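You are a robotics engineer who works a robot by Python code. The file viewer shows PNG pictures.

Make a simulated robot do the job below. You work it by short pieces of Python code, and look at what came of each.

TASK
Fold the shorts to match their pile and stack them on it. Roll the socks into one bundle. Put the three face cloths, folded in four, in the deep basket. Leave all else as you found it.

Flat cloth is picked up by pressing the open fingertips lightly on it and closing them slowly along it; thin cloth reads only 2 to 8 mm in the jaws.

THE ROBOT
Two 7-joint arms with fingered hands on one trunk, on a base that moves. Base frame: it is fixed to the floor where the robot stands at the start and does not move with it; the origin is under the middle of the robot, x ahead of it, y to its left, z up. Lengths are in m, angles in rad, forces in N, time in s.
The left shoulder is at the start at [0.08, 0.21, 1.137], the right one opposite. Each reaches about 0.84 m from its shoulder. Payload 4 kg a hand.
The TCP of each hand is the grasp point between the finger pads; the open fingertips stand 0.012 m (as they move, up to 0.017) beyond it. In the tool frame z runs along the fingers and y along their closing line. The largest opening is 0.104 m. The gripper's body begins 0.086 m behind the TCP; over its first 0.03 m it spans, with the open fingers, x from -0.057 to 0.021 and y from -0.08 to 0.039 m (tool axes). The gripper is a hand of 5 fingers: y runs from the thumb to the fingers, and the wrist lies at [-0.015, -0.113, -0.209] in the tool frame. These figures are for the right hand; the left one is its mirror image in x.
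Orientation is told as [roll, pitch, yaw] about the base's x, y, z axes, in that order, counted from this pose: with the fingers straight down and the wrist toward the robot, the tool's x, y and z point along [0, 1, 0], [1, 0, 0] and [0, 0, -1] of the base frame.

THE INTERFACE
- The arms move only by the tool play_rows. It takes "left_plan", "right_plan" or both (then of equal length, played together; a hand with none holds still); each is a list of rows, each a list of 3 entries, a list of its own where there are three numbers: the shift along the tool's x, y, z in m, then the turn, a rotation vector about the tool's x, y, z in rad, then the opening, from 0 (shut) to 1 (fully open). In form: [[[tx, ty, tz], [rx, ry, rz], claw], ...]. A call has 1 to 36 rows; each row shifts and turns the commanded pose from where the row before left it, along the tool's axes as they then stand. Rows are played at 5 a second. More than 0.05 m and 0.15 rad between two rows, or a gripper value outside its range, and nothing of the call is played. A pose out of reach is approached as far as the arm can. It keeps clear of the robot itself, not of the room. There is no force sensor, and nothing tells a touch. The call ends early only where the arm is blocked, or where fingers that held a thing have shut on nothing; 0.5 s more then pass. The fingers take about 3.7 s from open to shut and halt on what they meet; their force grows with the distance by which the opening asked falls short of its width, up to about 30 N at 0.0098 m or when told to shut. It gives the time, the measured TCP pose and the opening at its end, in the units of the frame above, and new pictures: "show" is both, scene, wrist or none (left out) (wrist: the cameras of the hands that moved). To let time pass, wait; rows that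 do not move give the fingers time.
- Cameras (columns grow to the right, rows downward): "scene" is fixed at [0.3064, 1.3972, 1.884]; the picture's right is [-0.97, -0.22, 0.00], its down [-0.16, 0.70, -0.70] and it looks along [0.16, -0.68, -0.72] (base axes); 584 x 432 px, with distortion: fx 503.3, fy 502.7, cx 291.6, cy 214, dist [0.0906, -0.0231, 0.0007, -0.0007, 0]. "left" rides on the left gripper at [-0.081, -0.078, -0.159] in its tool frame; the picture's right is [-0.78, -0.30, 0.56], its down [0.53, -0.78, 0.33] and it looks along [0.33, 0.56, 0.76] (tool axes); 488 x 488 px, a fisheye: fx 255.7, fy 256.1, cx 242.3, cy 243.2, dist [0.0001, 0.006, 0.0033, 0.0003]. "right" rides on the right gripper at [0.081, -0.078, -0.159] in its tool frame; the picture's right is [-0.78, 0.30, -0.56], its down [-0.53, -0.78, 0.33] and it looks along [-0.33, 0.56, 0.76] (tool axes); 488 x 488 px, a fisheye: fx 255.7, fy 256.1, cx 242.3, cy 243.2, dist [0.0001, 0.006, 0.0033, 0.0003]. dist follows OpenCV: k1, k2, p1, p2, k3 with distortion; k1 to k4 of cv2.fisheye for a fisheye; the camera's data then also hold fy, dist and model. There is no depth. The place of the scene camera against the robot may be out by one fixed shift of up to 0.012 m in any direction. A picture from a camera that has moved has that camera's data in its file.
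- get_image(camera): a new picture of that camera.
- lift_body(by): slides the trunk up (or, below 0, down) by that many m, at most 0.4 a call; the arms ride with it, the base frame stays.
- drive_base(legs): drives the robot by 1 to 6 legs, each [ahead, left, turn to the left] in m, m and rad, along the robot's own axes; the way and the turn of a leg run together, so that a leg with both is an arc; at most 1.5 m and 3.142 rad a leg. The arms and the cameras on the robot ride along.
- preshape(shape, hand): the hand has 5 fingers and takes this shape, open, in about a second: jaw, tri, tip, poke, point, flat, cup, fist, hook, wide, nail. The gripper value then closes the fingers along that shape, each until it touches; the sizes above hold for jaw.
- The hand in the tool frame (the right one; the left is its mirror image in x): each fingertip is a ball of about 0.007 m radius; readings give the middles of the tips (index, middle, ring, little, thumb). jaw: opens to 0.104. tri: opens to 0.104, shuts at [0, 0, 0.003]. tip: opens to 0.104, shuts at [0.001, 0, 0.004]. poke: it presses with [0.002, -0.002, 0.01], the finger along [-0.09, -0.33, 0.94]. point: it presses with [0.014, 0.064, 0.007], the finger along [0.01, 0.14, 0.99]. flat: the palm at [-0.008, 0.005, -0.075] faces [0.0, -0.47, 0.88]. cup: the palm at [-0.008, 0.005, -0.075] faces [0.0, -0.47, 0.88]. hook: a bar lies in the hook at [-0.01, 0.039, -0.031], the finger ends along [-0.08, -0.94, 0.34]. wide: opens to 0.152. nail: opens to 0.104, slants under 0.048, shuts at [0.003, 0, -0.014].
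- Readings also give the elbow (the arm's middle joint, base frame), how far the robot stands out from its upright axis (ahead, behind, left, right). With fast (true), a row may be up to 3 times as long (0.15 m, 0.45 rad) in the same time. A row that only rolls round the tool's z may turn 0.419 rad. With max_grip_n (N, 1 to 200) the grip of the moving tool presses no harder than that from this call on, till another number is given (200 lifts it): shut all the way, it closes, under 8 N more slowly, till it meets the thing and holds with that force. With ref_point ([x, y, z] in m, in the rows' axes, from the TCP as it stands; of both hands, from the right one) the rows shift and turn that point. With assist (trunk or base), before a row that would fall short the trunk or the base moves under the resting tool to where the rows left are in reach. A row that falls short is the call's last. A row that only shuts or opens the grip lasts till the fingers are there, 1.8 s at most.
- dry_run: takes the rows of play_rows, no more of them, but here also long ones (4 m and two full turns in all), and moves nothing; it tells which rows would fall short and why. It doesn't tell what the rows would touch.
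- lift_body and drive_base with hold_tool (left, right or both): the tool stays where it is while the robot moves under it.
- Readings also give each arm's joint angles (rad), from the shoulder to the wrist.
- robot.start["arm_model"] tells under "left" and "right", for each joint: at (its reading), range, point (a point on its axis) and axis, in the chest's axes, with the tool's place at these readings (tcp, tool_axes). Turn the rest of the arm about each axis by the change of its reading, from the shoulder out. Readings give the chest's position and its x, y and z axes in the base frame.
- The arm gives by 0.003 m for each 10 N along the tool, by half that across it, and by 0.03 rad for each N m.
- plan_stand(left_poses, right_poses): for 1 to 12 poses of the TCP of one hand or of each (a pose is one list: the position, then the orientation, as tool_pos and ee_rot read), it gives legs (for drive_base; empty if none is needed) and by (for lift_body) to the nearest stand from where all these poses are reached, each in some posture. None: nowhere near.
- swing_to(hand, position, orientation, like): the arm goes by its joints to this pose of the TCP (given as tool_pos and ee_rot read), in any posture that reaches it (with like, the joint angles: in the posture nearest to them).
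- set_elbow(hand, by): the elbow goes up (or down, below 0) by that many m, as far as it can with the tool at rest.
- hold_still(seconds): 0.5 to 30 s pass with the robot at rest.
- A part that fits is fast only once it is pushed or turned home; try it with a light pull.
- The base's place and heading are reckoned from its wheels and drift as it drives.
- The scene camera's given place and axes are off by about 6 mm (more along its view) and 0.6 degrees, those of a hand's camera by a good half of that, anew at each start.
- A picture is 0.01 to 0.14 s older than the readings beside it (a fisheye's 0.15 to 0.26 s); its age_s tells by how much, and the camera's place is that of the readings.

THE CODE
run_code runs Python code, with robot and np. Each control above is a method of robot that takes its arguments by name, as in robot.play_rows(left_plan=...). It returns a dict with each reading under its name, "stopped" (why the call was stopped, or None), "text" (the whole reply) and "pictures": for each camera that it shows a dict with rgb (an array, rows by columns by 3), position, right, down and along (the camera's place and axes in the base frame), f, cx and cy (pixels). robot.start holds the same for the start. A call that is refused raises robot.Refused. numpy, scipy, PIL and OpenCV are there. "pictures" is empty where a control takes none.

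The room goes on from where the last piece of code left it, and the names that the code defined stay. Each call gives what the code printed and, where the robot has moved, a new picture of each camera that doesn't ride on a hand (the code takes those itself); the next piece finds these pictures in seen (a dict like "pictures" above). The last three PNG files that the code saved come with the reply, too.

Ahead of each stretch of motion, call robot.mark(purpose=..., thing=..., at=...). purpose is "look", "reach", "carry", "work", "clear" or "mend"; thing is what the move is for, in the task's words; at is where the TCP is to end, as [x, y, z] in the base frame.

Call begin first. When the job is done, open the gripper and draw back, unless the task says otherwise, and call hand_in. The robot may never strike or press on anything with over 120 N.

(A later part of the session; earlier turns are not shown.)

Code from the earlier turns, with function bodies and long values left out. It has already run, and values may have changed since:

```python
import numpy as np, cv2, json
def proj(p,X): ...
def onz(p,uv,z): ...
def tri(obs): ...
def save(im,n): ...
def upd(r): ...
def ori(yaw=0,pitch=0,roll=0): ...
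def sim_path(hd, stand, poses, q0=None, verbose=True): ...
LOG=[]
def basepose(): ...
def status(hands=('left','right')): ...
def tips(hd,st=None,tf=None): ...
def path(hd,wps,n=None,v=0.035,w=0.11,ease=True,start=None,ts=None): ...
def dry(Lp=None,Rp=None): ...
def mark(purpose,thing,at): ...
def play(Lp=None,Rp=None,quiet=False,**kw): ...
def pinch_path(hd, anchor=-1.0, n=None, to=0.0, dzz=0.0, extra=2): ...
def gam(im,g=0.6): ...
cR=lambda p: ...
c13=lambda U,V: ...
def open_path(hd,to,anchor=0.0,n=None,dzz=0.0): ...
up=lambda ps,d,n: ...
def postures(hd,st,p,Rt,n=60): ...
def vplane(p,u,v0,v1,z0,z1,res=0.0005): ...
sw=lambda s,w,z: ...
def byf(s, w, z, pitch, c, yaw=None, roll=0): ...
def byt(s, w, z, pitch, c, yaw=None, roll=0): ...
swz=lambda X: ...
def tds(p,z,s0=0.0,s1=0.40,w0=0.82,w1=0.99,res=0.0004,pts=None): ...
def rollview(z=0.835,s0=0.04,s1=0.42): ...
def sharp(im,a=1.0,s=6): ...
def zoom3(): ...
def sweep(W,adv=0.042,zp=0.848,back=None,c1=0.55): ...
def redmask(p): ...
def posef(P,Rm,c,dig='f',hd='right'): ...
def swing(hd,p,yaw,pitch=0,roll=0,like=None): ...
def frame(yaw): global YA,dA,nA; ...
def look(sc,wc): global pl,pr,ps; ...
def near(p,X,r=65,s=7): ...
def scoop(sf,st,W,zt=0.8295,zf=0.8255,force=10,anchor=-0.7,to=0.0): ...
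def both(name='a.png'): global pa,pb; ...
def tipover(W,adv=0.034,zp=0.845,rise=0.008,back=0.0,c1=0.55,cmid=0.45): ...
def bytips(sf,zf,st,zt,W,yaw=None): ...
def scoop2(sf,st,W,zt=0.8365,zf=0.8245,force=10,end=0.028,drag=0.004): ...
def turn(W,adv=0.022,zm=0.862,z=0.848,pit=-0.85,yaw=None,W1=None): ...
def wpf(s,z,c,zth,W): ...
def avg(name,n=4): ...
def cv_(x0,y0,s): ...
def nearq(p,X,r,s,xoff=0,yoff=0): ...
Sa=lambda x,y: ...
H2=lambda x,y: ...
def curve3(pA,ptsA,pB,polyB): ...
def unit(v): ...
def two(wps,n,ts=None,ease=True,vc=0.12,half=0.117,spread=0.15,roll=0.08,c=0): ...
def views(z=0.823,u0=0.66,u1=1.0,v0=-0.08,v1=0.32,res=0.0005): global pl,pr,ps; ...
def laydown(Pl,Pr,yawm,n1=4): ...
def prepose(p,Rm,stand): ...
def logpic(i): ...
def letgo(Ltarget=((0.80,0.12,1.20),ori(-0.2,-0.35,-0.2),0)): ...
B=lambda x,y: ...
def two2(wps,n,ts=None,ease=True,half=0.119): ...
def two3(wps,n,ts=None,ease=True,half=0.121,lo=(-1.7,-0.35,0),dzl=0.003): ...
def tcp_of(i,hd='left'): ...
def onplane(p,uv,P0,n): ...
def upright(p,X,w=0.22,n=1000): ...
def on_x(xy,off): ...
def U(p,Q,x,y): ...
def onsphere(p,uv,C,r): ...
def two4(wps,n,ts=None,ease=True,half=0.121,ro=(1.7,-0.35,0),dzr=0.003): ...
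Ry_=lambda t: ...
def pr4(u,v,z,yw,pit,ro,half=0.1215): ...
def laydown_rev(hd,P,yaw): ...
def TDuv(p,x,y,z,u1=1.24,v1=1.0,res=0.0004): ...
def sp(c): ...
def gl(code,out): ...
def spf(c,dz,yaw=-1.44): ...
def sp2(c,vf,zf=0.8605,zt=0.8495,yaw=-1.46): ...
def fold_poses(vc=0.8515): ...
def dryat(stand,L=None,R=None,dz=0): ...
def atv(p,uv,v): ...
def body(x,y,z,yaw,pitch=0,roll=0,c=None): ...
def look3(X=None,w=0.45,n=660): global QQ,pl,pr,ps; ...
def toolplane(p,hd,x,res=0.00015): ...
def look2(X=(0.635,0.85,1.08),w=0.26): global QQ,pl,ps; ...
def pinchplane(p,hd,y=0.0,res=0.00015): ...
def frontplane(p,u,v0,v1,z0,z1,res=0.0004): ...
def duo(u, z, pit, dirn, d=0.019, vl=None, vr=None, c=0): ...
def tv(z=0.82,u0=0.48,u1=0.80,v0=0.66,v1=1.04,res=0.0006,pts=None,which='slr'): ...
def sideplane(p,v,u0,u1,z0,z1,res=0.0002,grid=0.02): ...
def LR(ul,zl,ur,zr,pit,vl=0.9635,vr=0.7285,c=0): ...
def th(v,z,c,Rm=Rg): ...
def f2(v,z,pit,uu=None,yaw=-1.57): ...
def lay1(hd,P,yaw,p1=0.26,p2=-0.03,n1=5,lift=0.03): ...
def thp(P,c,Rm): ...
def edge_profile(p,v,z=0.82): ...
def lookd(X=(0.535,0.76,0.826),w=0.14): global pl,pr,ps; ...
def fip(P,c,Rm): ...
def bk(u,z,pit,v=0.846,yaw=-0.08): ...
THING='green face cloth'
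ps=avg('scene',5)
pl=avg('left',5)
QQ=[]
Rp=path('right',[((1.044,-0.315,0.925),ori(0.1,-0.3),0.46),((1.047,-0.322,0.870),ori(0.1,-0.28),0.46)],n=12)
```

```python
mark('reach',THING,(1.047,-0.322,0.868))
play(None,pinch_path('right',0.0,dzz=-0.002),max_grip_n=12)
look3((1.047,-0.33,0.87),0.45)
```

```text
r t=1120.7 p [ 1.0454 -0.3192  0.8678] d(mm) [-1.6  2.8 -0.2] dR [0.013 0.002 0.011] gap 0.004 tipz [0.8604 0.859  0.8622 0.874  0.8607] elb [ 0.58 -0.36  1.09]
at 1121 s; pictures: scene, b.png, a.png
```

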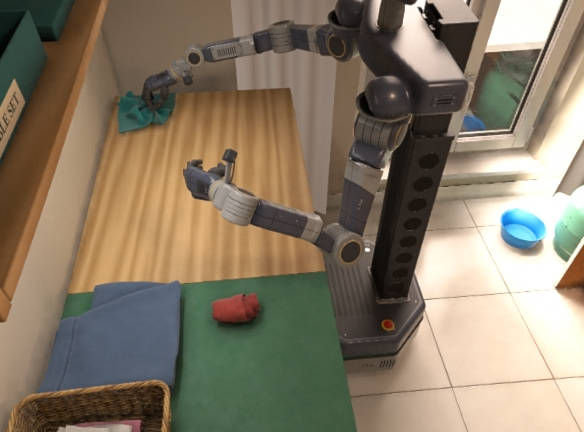

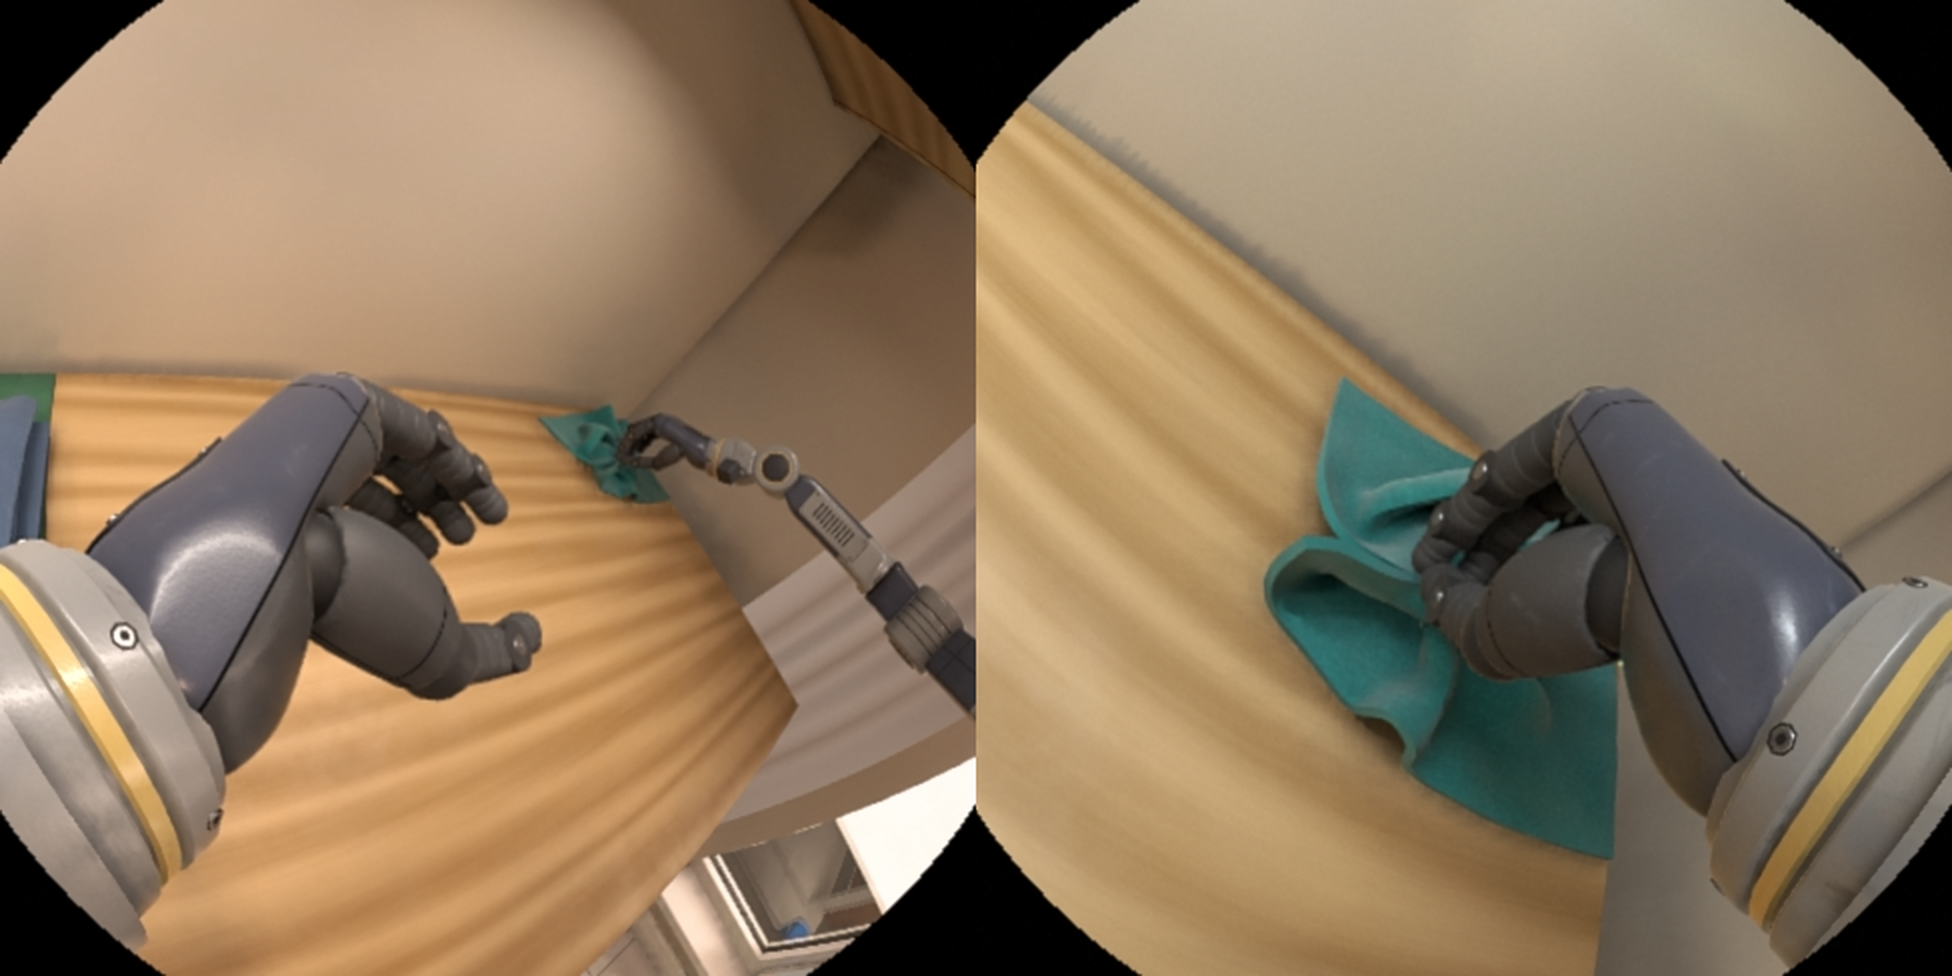

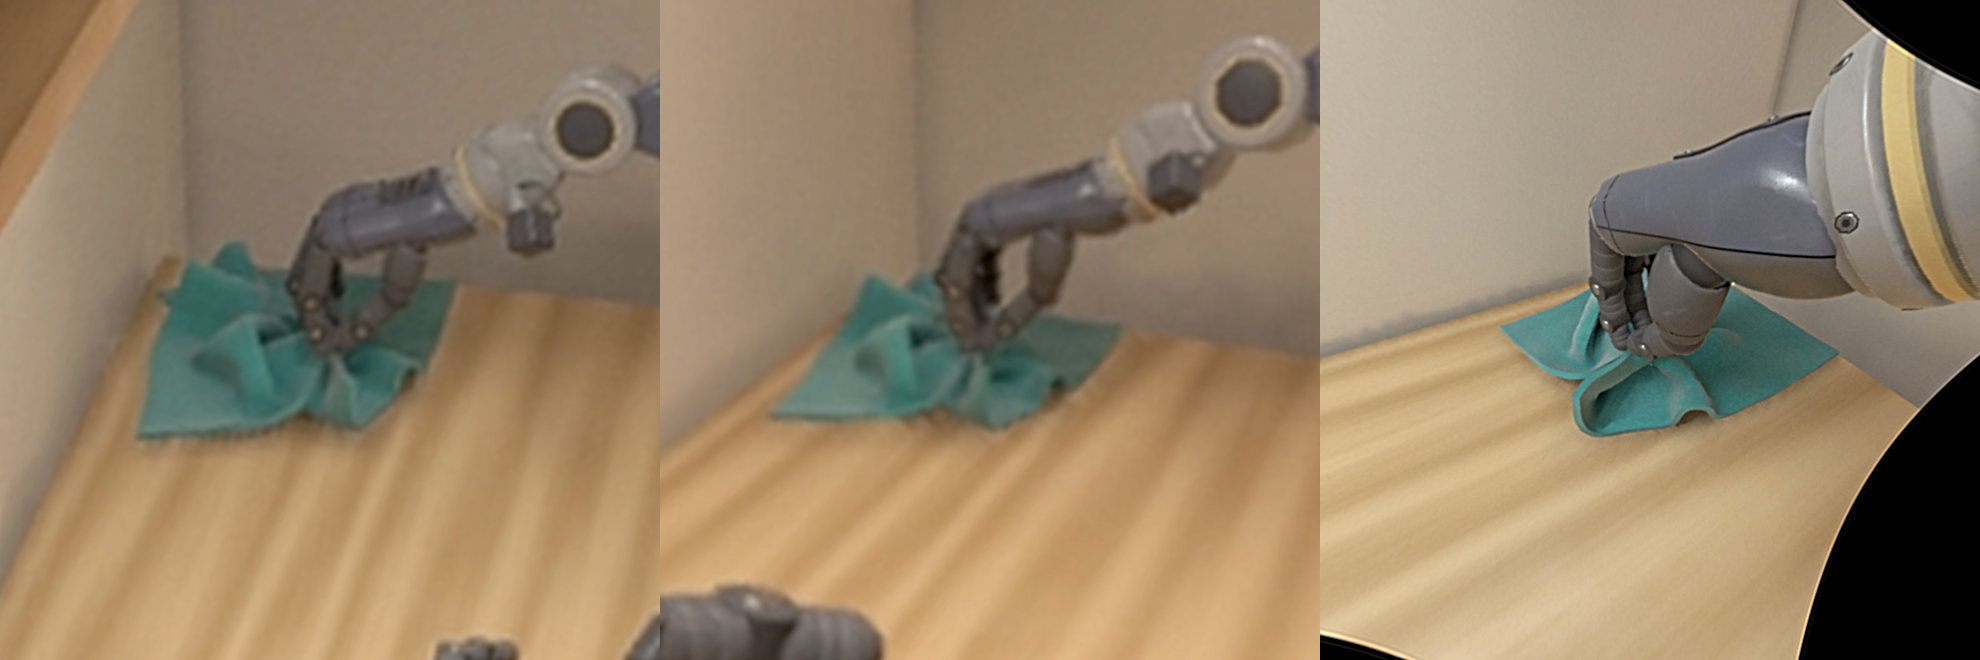

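```python
Rp=path('right',[((1.035,-0.305,0.94),ori(0.1,-0.28),0),((0.97,-0.23,1.09),ori(0.12,-0.27),0),((0.80,-0.01,1.19),ori(0.15,-0.25),0)],v=0.03)
print(len(Rp))
if dry(None,Rp):
    mark('carry',THING,(0.80,-0.01,1.19))
    play(None,Rp); upd(robot.hold_still(seconds=1.0))
    look3((0.80,-0.01,1.08),0.40)
```

```text
24
DRY: every row is in reach
!!! STOPPED/SHORT stopped in row 6 (right hand): the held thing left the tool; the commanded pose is now the measured one
time_s: 1122.4
left_tool_pos: [0.7121, 0.4845, 1.0607]
left_ee_rot: [-1.192, -0.002, 0.131]
left_finger_gap: 0.038
left_elbow: [0.353, 0.568, 0.942]
right_tool_pos: [1.0696, 0.0405, 0.9601]
right_ee_rot: [0.012, -0.279, 0.426]
right_finger_gap: 0.0
right_elbow: [0.662, -0.195, 1.141]
right joints allow a turn about the tool's z of: [0.0, 0.0]
robot x, y, heading: [0.2962, 0.1743, 0.326]
stopped in row 6 (right hand): the held thing left the tool; the commanded pose is now the measured one
t 1122.4 stopped stopped in row 6 (right hand): the held thing left the tool; the commanded pose is now the measured one base [0.3358 0.0753 0.0048 1.1859]
  right [ 1.0274 -0.2959  0.9601] rpy [ 0.012 -0.279  0.105] gap 0.0 elbow [ 0.57 -0.39  1.14] q [ 0.98  1.42 -1.54  1.11  1.4  -0.6   0.04]
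Traceback (most recent call last):
  File "code392", line 5, in <module>
    play(None,Rp); upd(robot.hold_still(seconds=1.0))
    ~~~~^^^^^^^^^
  File "code18", line 17, in play
    print('!!! STOPPED/SHORT',r['stopped']); print('\n'.join(l for l in r['text'].split('\n') if not any(x in l for x in('fingertips','joint angles','chest','shape','stands','trunk travel')))); sync(hands); status(hands); raise RuntimeError('stopped')
                                                                                                                                                                                                                              ^^^^^^^^^^^^^^^^^^^^^^^^^^^^^
RuntimeError: stopped
at 1122 s; pictures: scene
```

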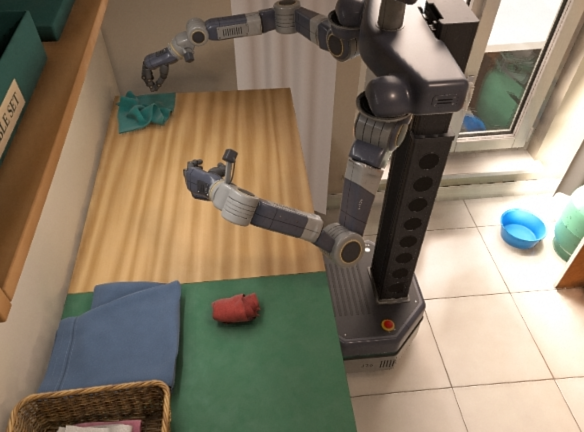

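```python
look3((1.047,-0.33,0.85),0.42)
```

```text
at 1122 s; pictures: b.png, a.png
```

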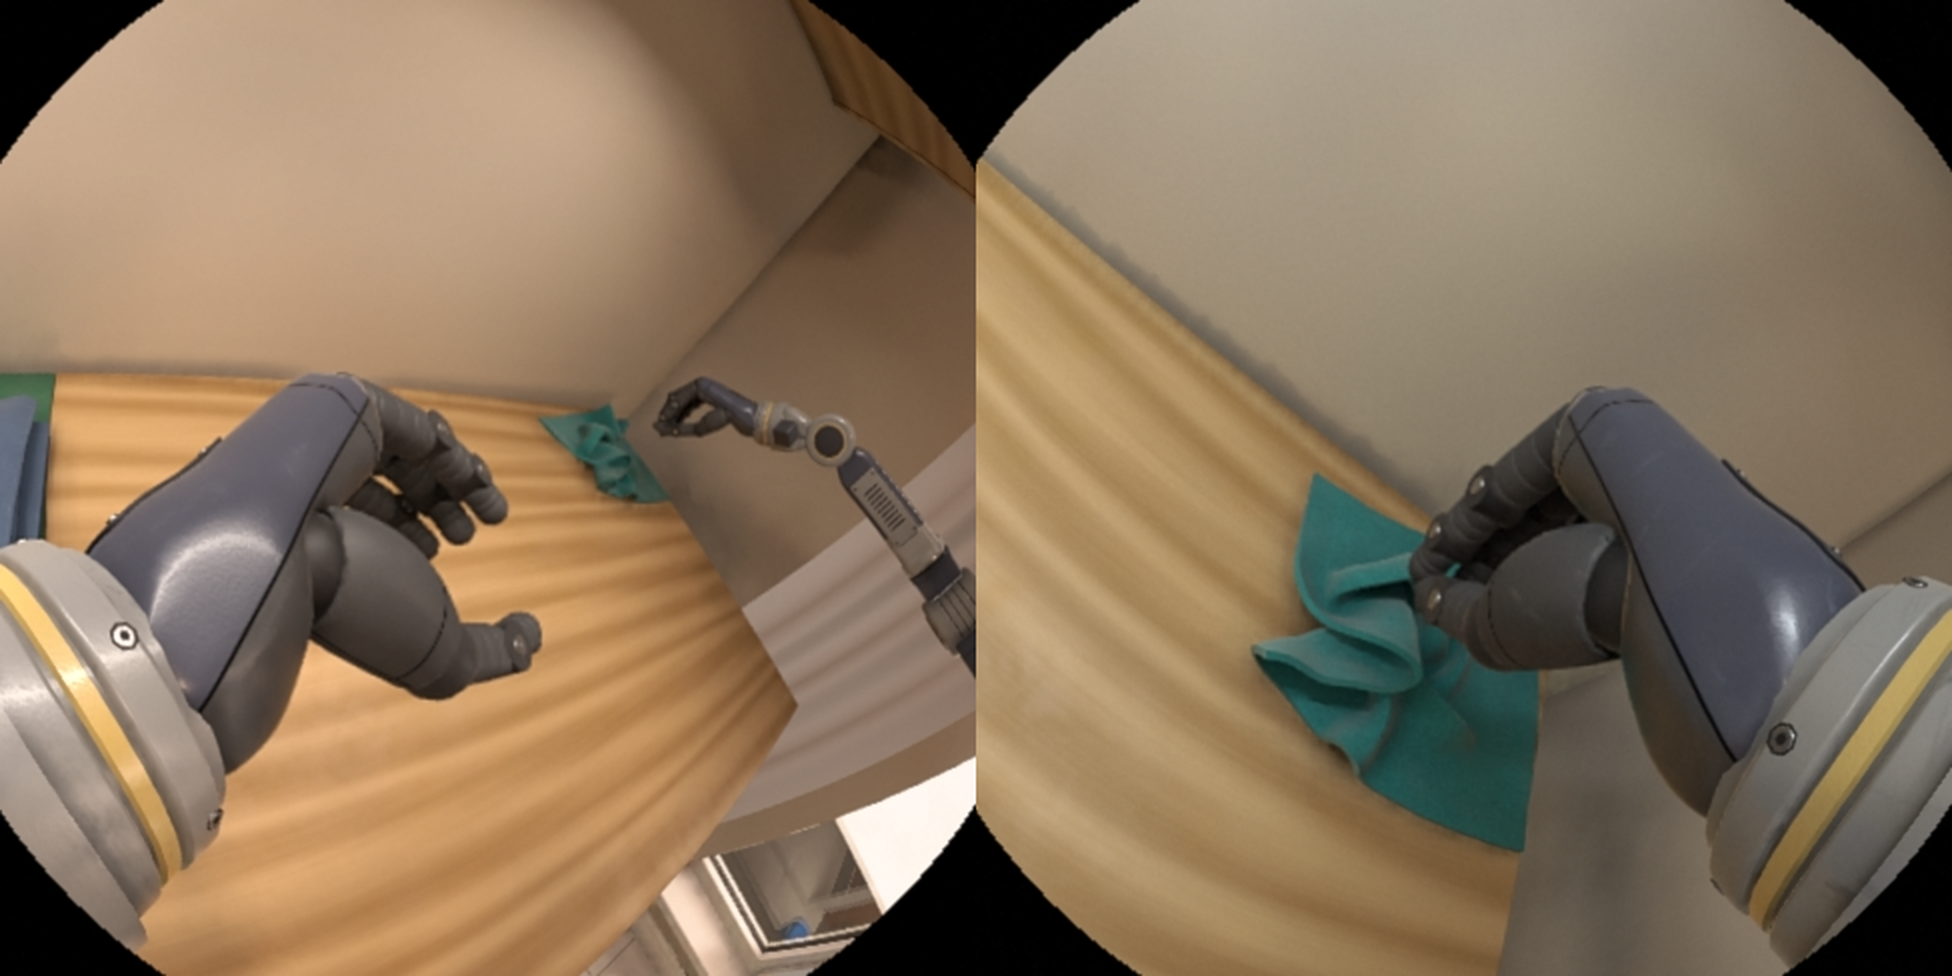

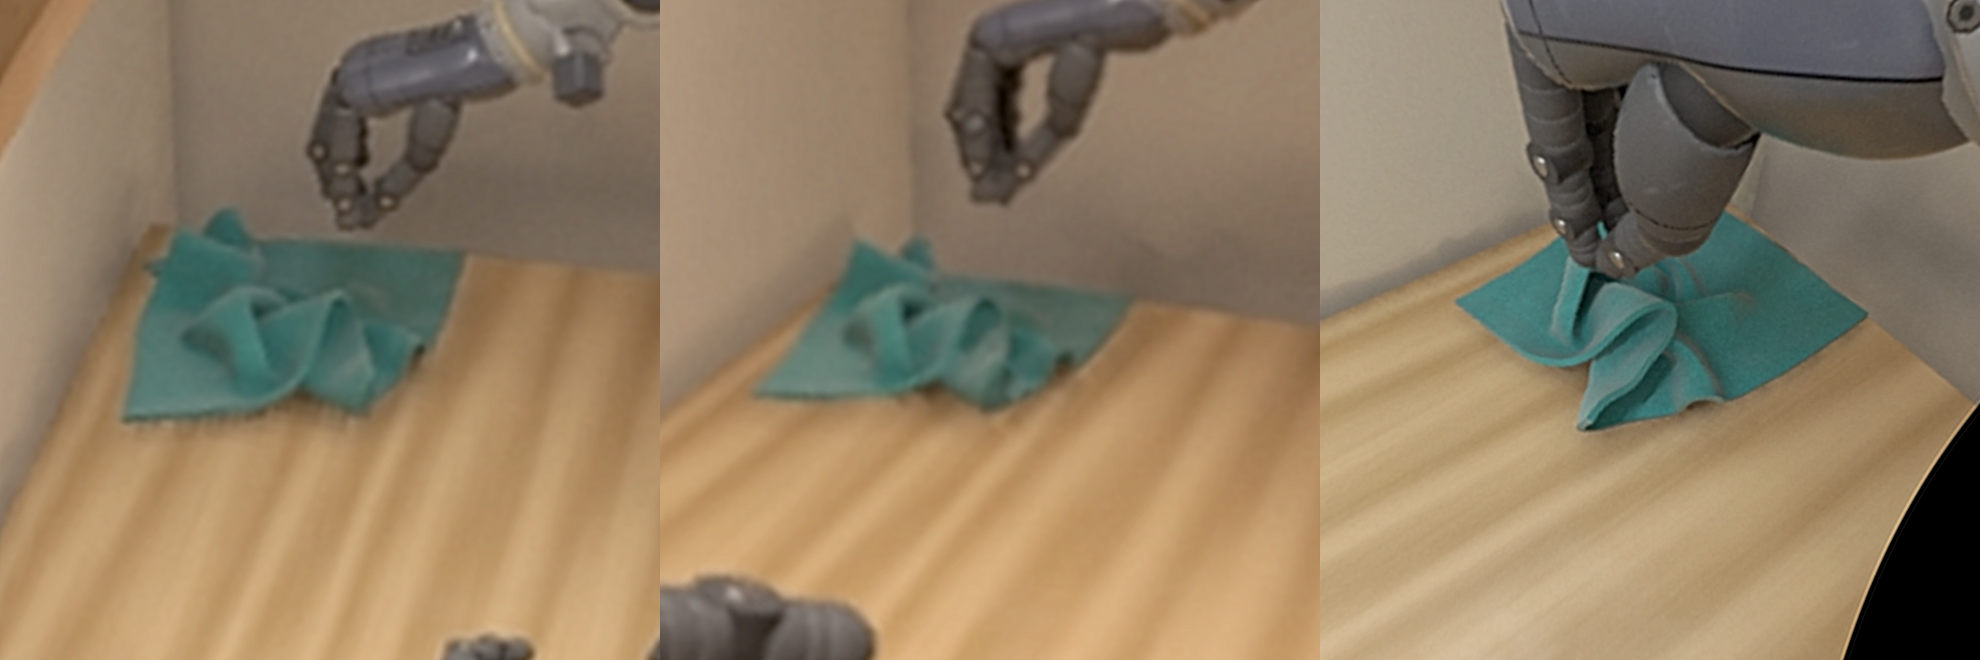

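```python
pr=avg('right',4); pl=avg('left',4); ps=avg('scene',4)
X=(1.04,-0.30,0.85); ims=[];QQ=[]
for p in (ps,pl,pr):
    im,Q=upright(p,X,0.2,660); ims.append(sharp(gam(im,0.7),1.0,6)); QQ.append(Q)
save(np.hstack(ims),'a.png')
im,Qr=upright(pr,X,0.22,1100); save(sharp(gam(im,0.65),1.0,6),'c.png')
print(list(LOG.keys())[-10:] if isinstance(LOG,dict) else len(LOG))
print(pr['position'],pl['position'],ps['position'])
```

```text
1002
[ 0.9039 -0.2321  1.0907] [0.7704 0.368  1.191 ] [0.7346 1.2258 1.8852]
at 1122 s; pictures: a.png, c.png
```

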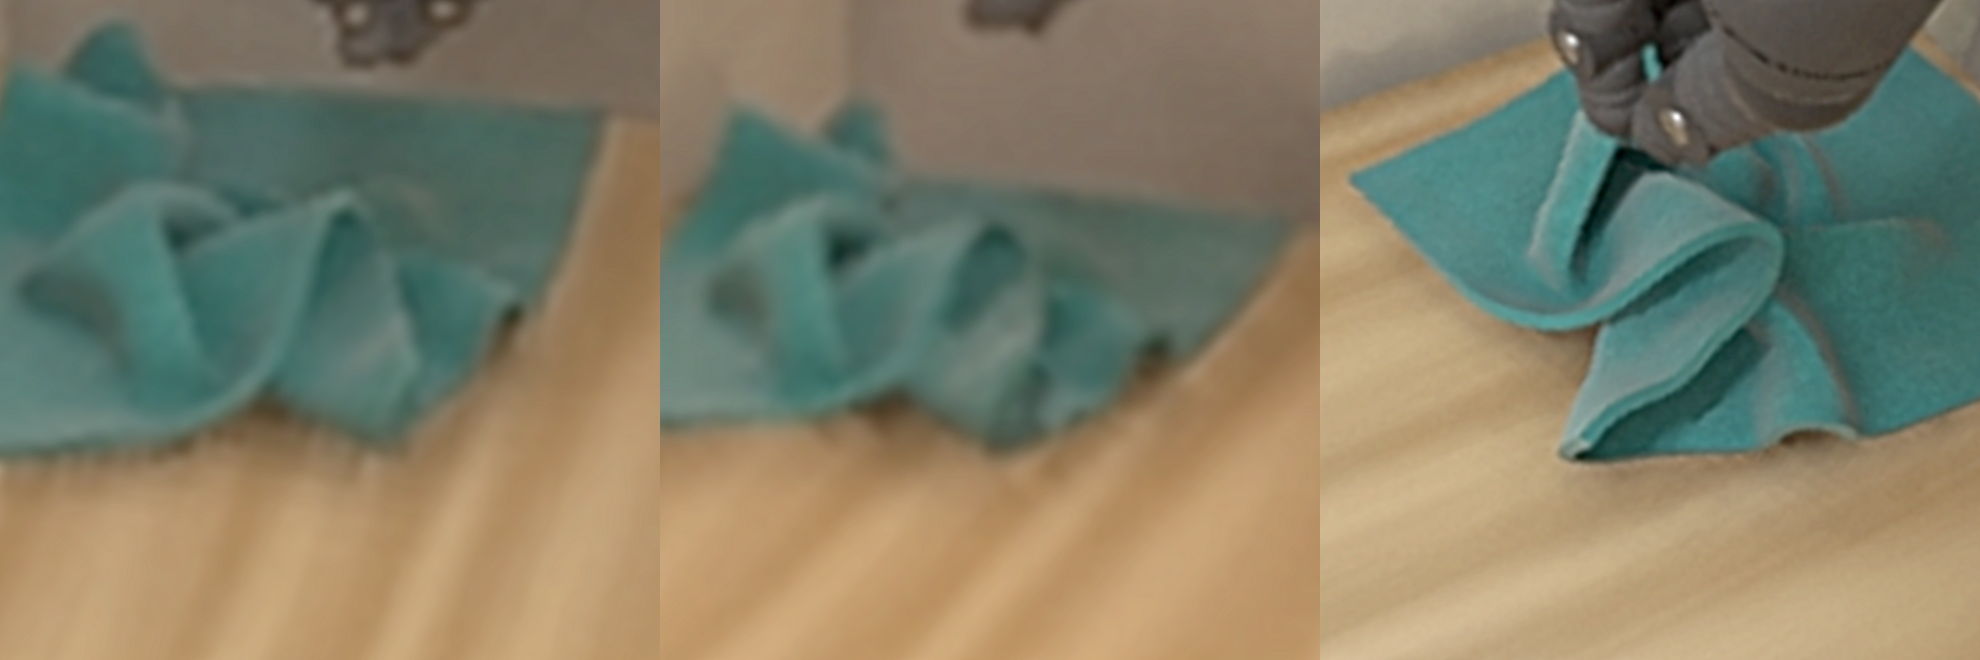

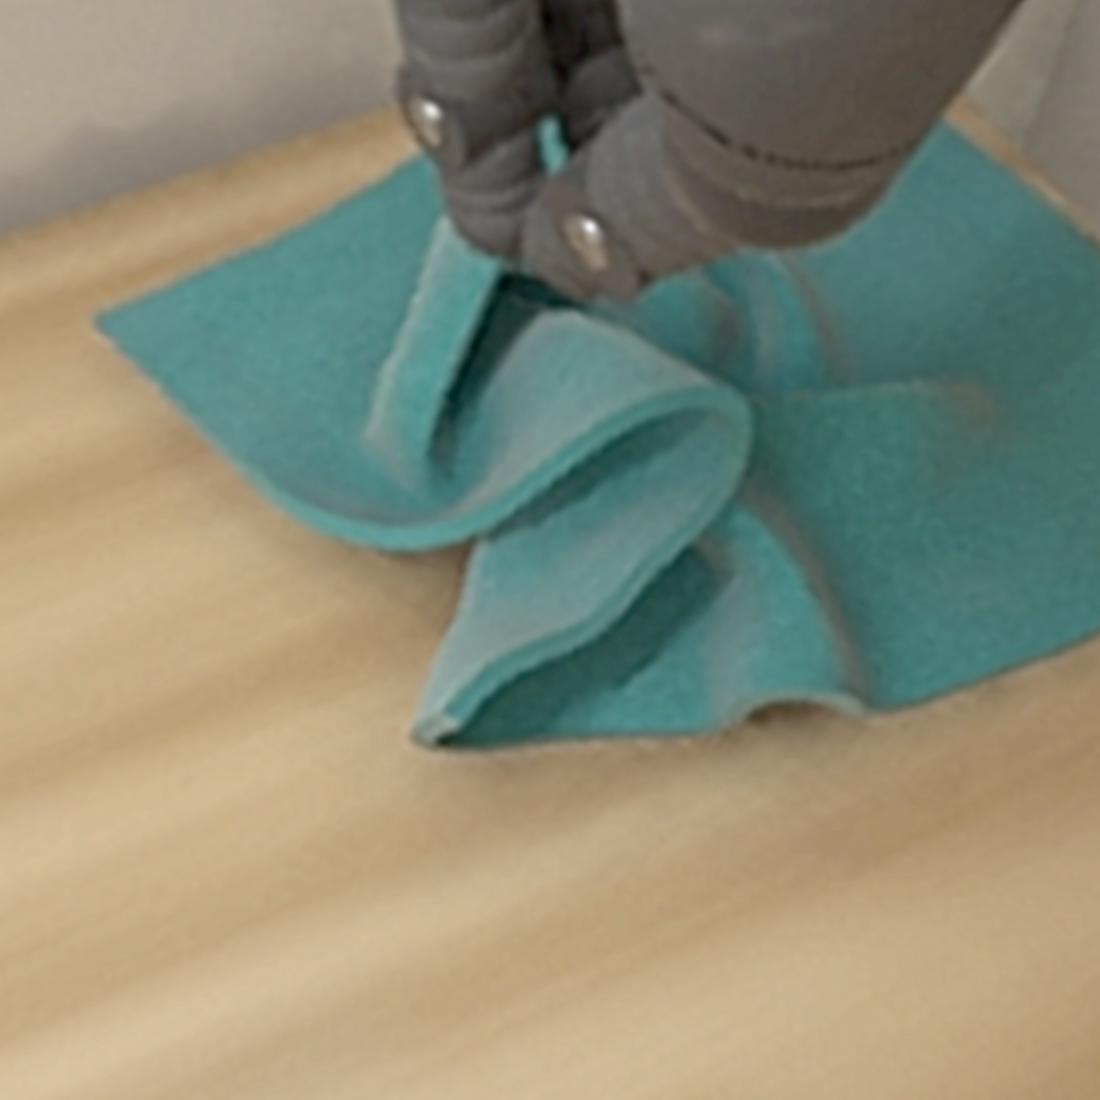

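```python
def T3(s=None,l=None,r=None):
    o=[]
    if s: o.append((ps,U(ps,QQ[0],*s)))
    if l: o.append((pl,U(pl,QQ[1],l[0]-660,l[1])))
    if r: o.append((pr,U(pr,QQ[2],r[0]-1320,r[1])))
    X,e=tri(o); return X.round(4),e
print('crest',T3((345,195),(992,225),(1748,222)))
print('crest in',T3((225,232),None,(1660,175)))
print('corner',T3((392,445),(1000,450),(1565,458)))
print('bump',T3((515,298),(1165,335),(1820,428)))
print('valley',T3((185,428),(820,412),(1548,325)))
print('ridge2 top',T3((165,185),(820,200),None))
print('flap mid',T3((415,350),(1040,340),(1640,400)))
print('farleft',onz(pr,U(pr,QQ[2],1352-1320,180),0.823))
```

```text
crest (array([ 1.0478, -0.3356,  0.8723]), [0.0058, 0.0062, 0.0009])
crest in (array([ 1.0782, -0.3226,  0.8676]), [0.0015, 0.0015])
corner (array([ 1.0177, -0.2611,  0.8351]), [0.0046, 0.004, 0.0017])
bump (array([ 0.9908, -0.3301,  0.8459]), [0.0034, 0.0036, 0.0004])
valley (array([ 1.0807, -0.2777,  0.8221]), [0.0012, 0.0064, 0.0066])
ridge2 top (array([ 1.0957, -0.3079,  0.8852]), [0.0053, 0.0053])
flap mid (array([ 1.0146, -0.2839,  0.858 ]), [0.0039, 0.0029, 0.0015])
farleft [[ 1.1646 -0.2373  0.823 ]]
at 1122 s; pictures: none, as the robot has not moved
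```

```python
X=(1.06,-0.33,0.84); ims=[];QW=[]
for p in (ps,pl,pr):
    im,Q=upright(p,X,0.36,660); ims.append(sharp(gam(im,0.7),1.0,4)); QW.append(Q)
save(np.hstack(ims),'a.png')
X=(1.03,-0.29,0.85); ims=[];QQ=[]
for p in (ps,pl,pr):
    im,Q=upright(p,X,0.13,660); ims.append(sharp(gam(im,0.7),1.2,8)); QQ.append(Q)
save(np.hstack(ims),'b.png')
```

```text
at 1122 s; pictures: a.png, b.png
```

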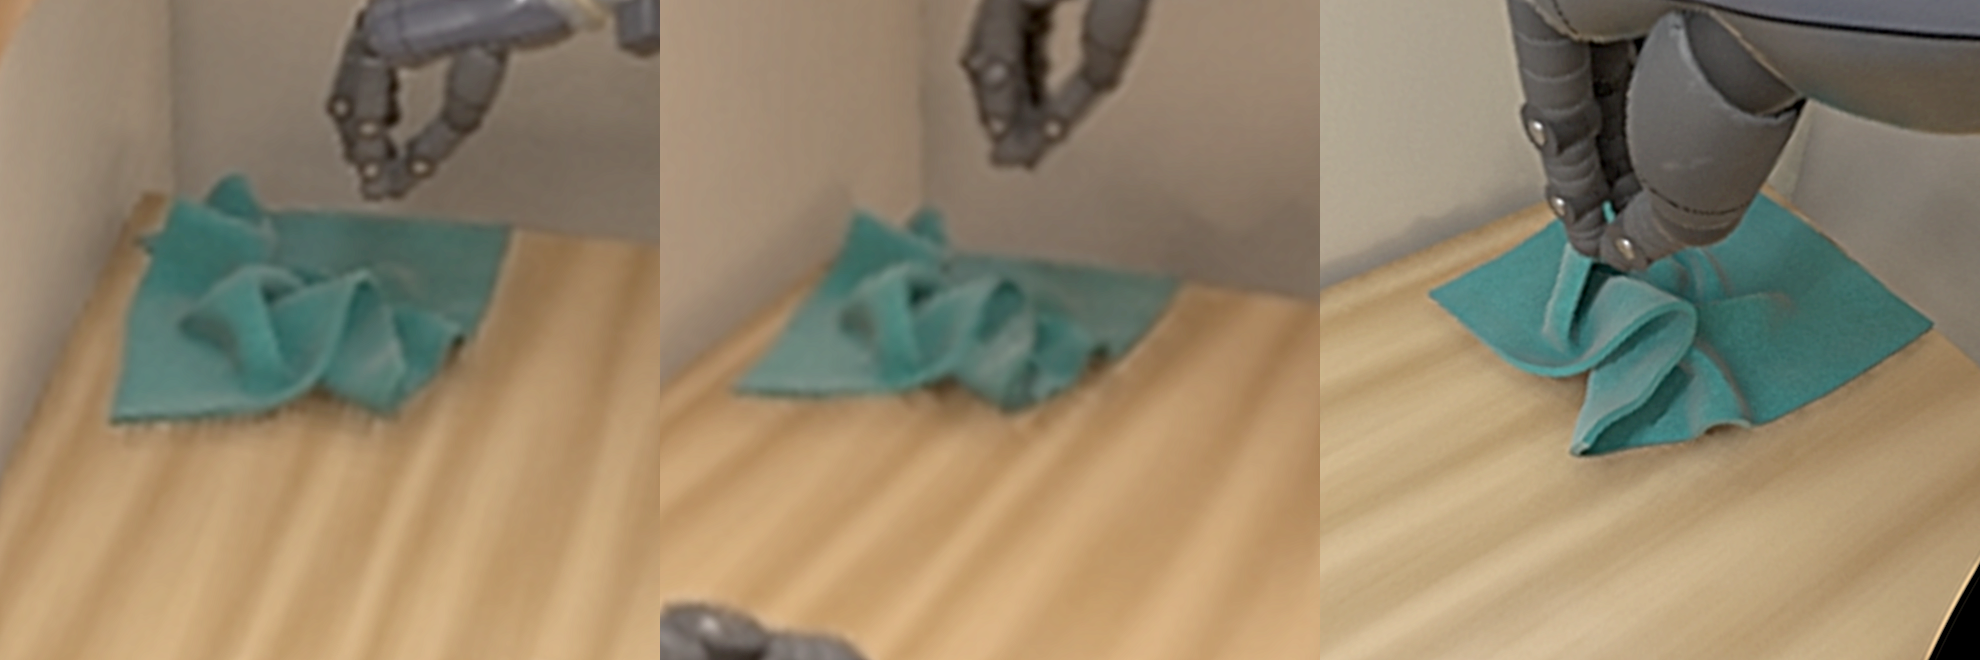

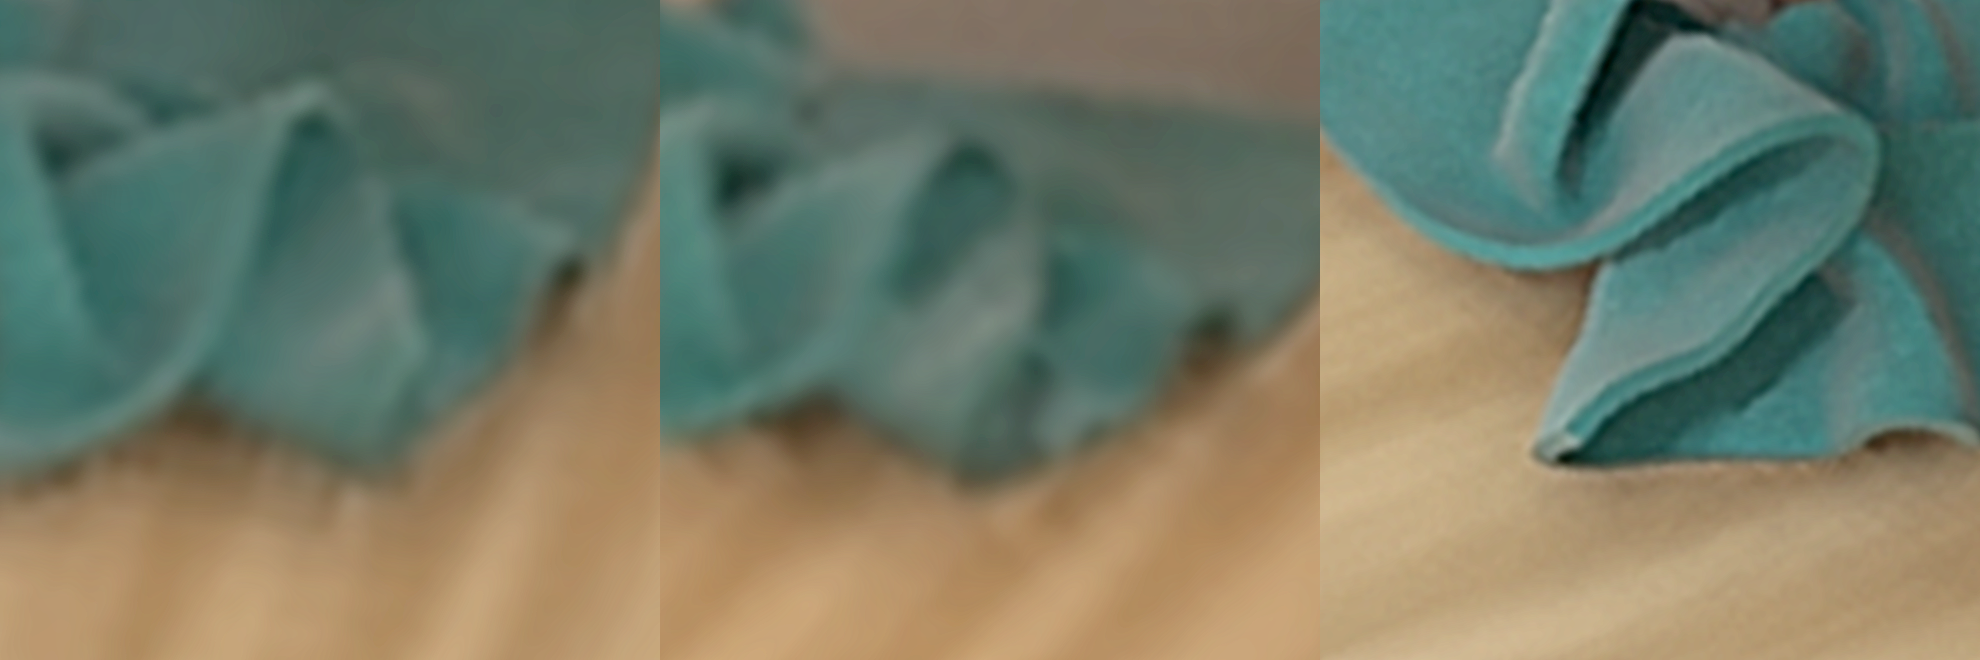

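```python
FL=onz(pr,U(pr,QW[2],1429-1320,294),0.825)[0]; NR=onz(pr,U(pr,QW[2],1932-1320,325),0.825)[0]; print(FL,NR)
offs=[]
for p,Q,a,b in((ps,QW[0],(110,417),(509,228)),(pl,QW[1],(733-660,388),(1177-660,280))):
    d=[U(p,Q,*a)-np.array(proj(p,FL[None]))[0],U(p,Q,*b)-np.array(proj(p,NR[None]))[0]]; print(np.round(d,2)); offs.append(np.mean(d,0))
def T3(s=None,l=None,r=None):
    o=[]
    if s: o.append((ps,U(ps,QQ[0],*s)-offs[0]))
    if l: o.append((pl,U(pl,QQ[1],l[0]-660,l[1])-offs[1]))
    if r: o.append((pr,U(pr,QQ[2],r[0]-1320,r[1])))
    X,e=tri(o); return X.round(4),e
print('apex',T3((315,92),(968,135),(1850,118)))
print('corner',T3((380,470),(975,478),(1550,455)))
print('bump',T3((570,245),(1215,308),(1915,425)))
hemR=[U(pr,QQ[2],x-1320,y) for x,y in[(1560,445),(1615,410),(1670,375),(1720,340),(1775,280),(1830,230),(1870,170)]]
hemS=[U(ps,QQ[0],x,y)-offs[0] for x,y in[(380,470),(400,410),(425,350),(405,280),(385,210),(350,140),(315,92)]]
hemL=[U(pl,QQ[1],x-660,y)-offs[1] for x,y in[(975,478),(1000,400),(1035,340),(1040,270),(1025,200),(995,155),(968,135)]]
curve3(pr,hemR,ps,hemS); print(); curve3(pr,hemR,pl,hemL)
print([onz(pr,U(pr,QQ[2],x-1320,y),0.826)[0].round(3) for x,y in[(1560,462),(1700,462),(1820,455),(1585,350),(1600,265)]])
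```

```text
[ 1.1634 -0.2367  0.825 ] [ 0.9852 -0.4768  0.825 ]
[[ 0.71 -1.6 ]
 [ 0.03 -0.29]]
[[ 0.   -1.29]
 [-2.14 -1.95]]
apex (array([ 1.0471, -0.3415,  0.8681]), [0.002, 0.0015, 0.0011])
corner (array([ 1.0181, -0.2638,  0.8324]), [0.0012, 0.0018, 0.0029])
bump (array([ 0.991 , -0.3294,  0.8445]), [0.0012, 0.0016, 0.0011])
[ 1.008  -0.2624  0.8639] 0.0001 62
[ 1.0117 -0.2746  0.861 ] 0.0001 74
[ 1.0155 -0.2875  0.8576] 0.0001 86
[ 1.0194 -0.2999  0.8555] 0.0001 100
[ 1.0255 -0.3146  0.8588] 0.0 129
[ 1.0323 -0.3306  0.8569] 0.0001 150
[ 1.0406 -0.3439  0.8591] 0.0002 178

[ 1.0029 -0.2609  0.875 ] 0.0 105
[ 1.0073 -0.2729  0.8702] 0.0 108
[ 1.0119 -0.2857  0.8655] 0.0001 112
[ 1.0167 -0.2983  0.8612] 0.0001 117
[ 1.024  -0.3136  0.8616] 0.0001 137
[ 1.0312 -0.3297  0.859 ] 0.0001 150
[ 1.0409 -0.3441  0.8588] 0.0001 170
[array([ 1.022, -0.266,  0.826]), array([ 1.01 , -0.292,  0.826]), array([ 1.001, -0.315,  0.826]), array([ 1.044, -0.281,  0.826]), array([ 1.062, -0.293,  0.826])]
at 1122 s; pictures: none, as the robot has not moved
```

```python
Rg=ori(0.2,-0.6)
pre=posef((0.998,-0.299,0.843),Rg,0.32,'t','right'); print(pre[0])
Rp=path('right',[((1.005,-0.297,0.905),ori(0.17,-0.5),0.25),pre],n=10)
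if dry(None,Rp):
    mark('mend',THING,pre[0]); play(None,Rp)
    look3((1.03,-0.29,0.85),0.16); print(tips('right').round(4))
```

```text
[ 1.0163 -0.2953  0.8594]
DRY: every row is in reach
r t=1124.8 p [ 1.0158 -0.2949  0.859 ] d(mm) [-0.4  0.4 -0.4] dR [ 0.003  0.001 -0.002] gap 0.0314 tipz [0.8618 0.8624 0.8658 0.8764 0.8351] elb [ 0.51 -0.35  1.  ]
[[ 1.0356 -0.285   0.8688]
 [ 1.0395 -0.3018  0.8694]
 [ 1.041  -0.3182  0.8728]
 [ 1.0391 -0.3335  0.8834]
 [ 0.9976 -0.2978  0.8421]]
at 1125 s; pictures: scene, b.png, a.png
```

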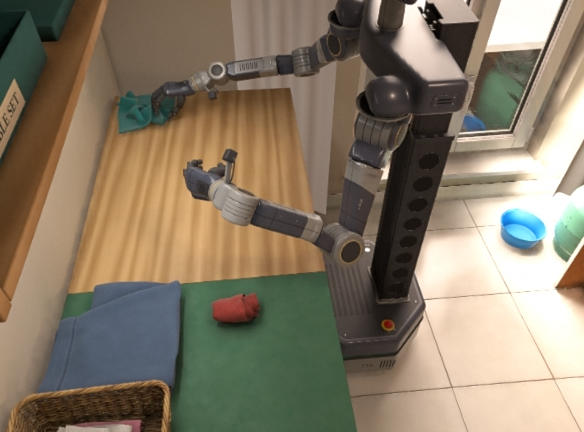

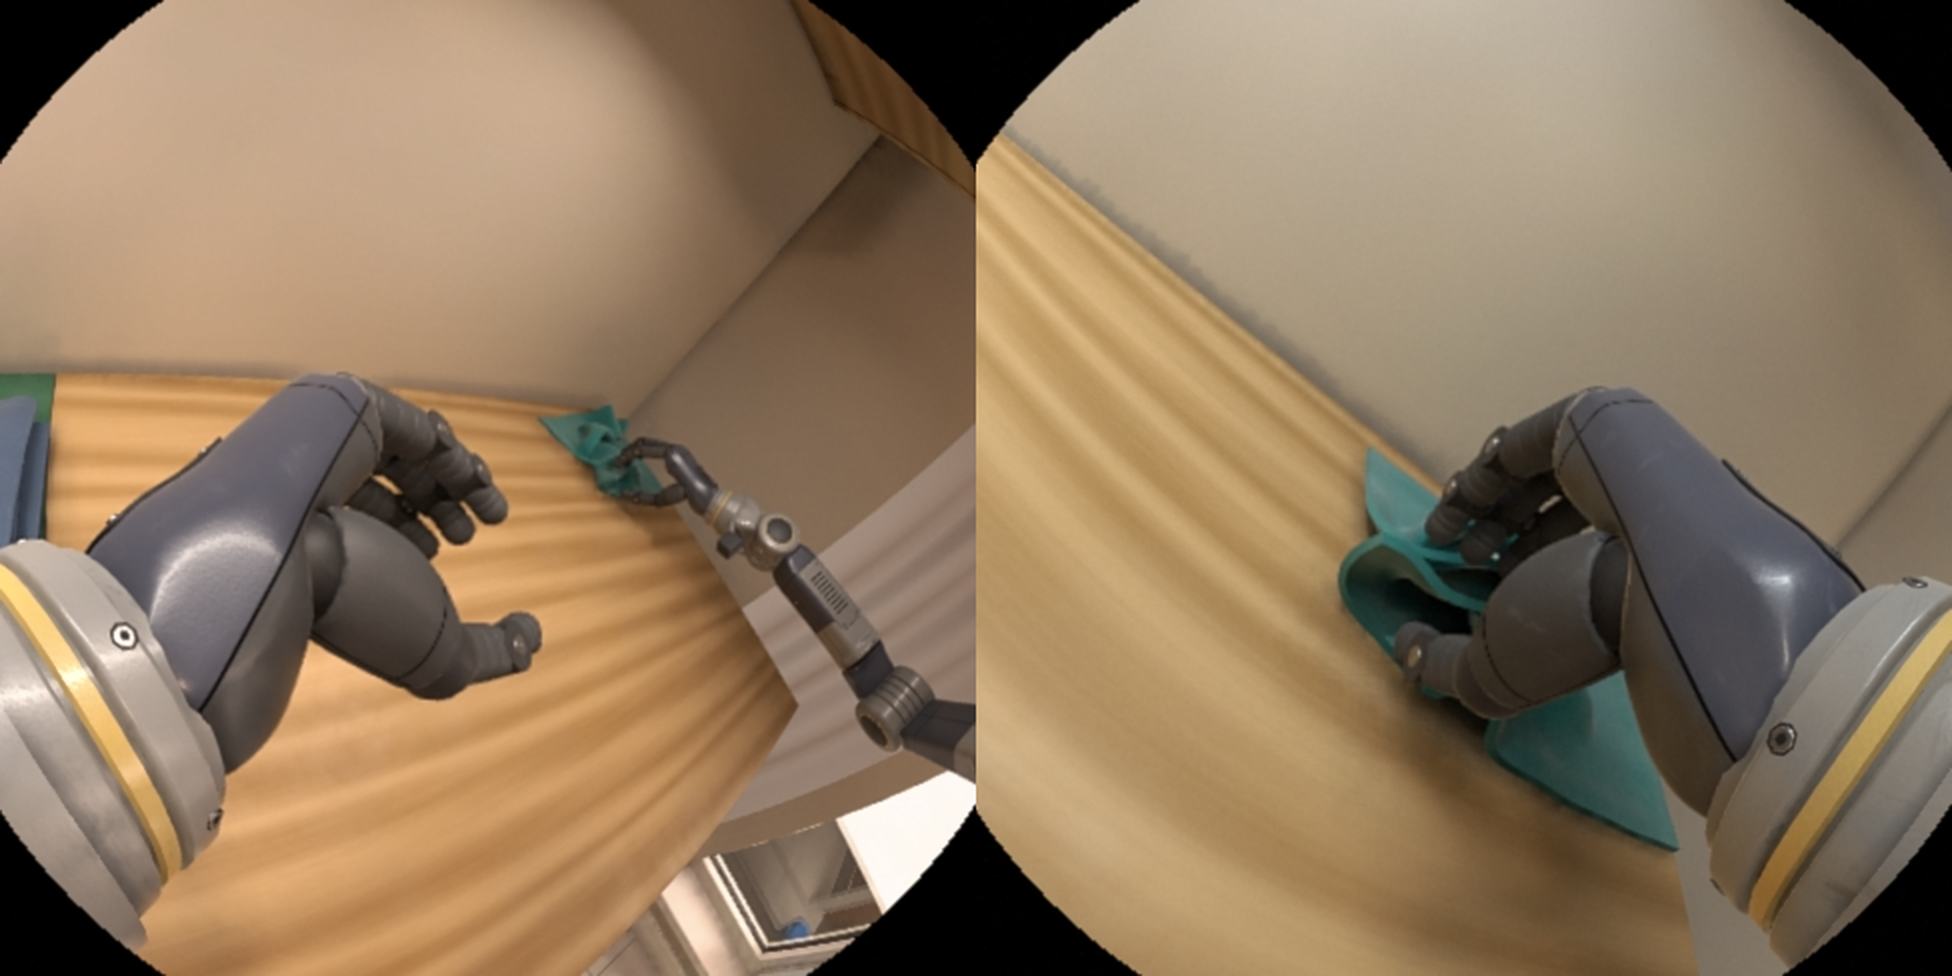

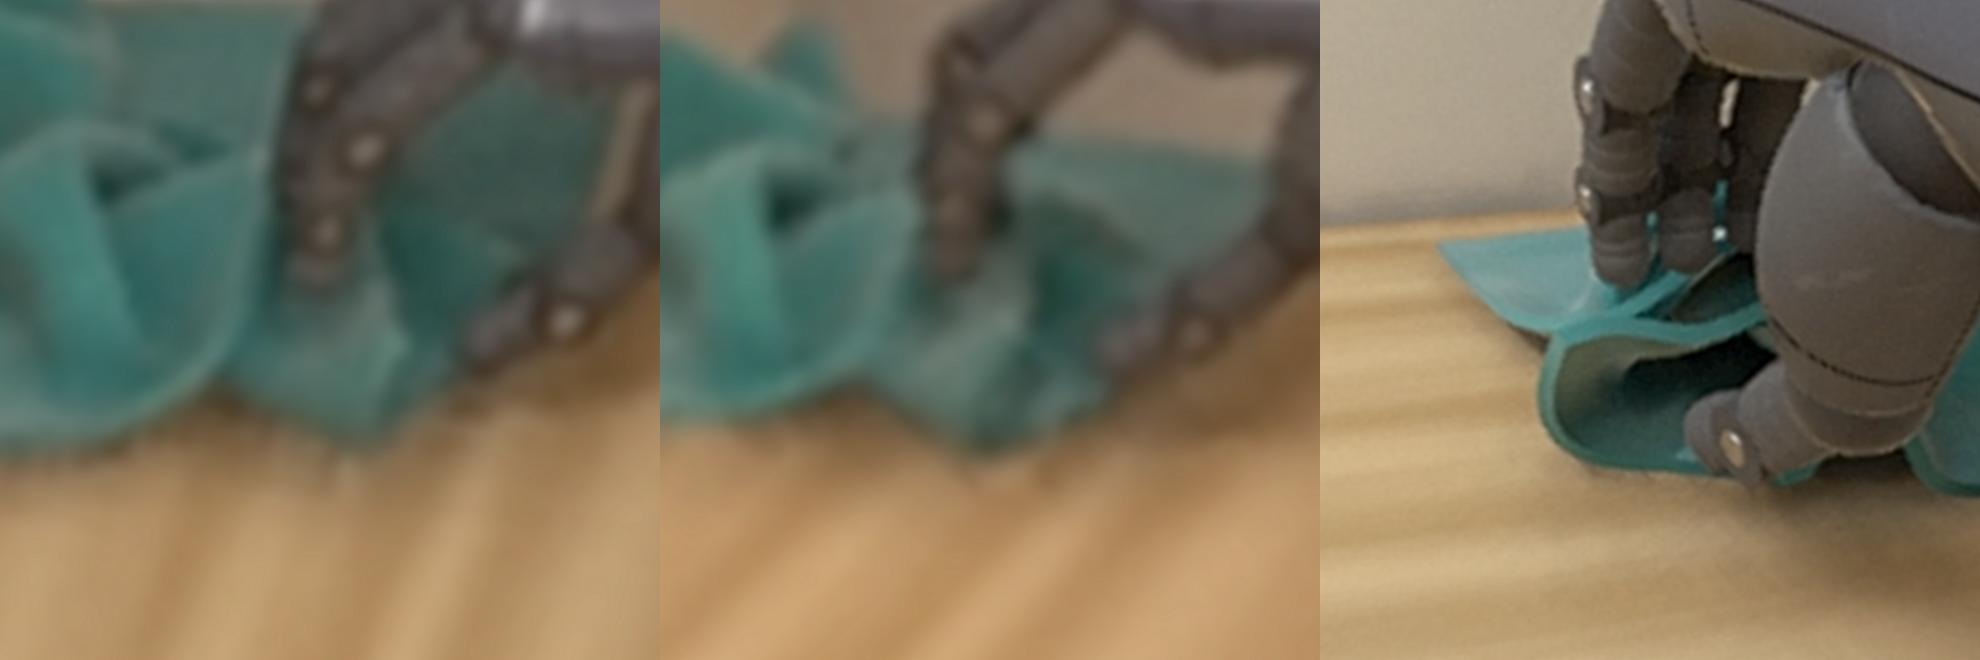

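```python
a=posef((1.024,-0.294,0.841),Rg,0.26,'t','right'); b=posef((1.038,-0.291,0.841),Rg,0.14,'t','right'); c_=posef((1.040,-0.291,0.843),Rg,0.0,'t','right')
Rp=path('right',[a,b,c_],n=12,ease=False,ts=[0.36,0.68,1]); Rp+=[Rp[-1]]*2
mark('mend',THING,c_[0]); play(None,Rp,max_grip_n=14)
look3((1.03,-0.29,0.85),0.16); print(tips('right').round(4))
```

```text
r t=1128.3 p [ 1.0476 -0.2889  0.8518] d(mm) [0.2 0.7 0. ] dR [ 0.003  0.001 -0.001] gap 0.0059 tipz [0.848  0.8463 0.8478 0.8585 0.8426] elb [ 0.54 -0.33  1.  ]
[[ 1.0577 -0.2796  0.855 ]
 [ 1.0574 -0.2982  0.8533]
 [ 1.057  -0.3164  0.8548]
 [ 1.0548 -0.331   0.8655]
 [ 1.0449 -0.2867  0.8496]]
at 1128 s; pictures: scene, b.png, a.png
```

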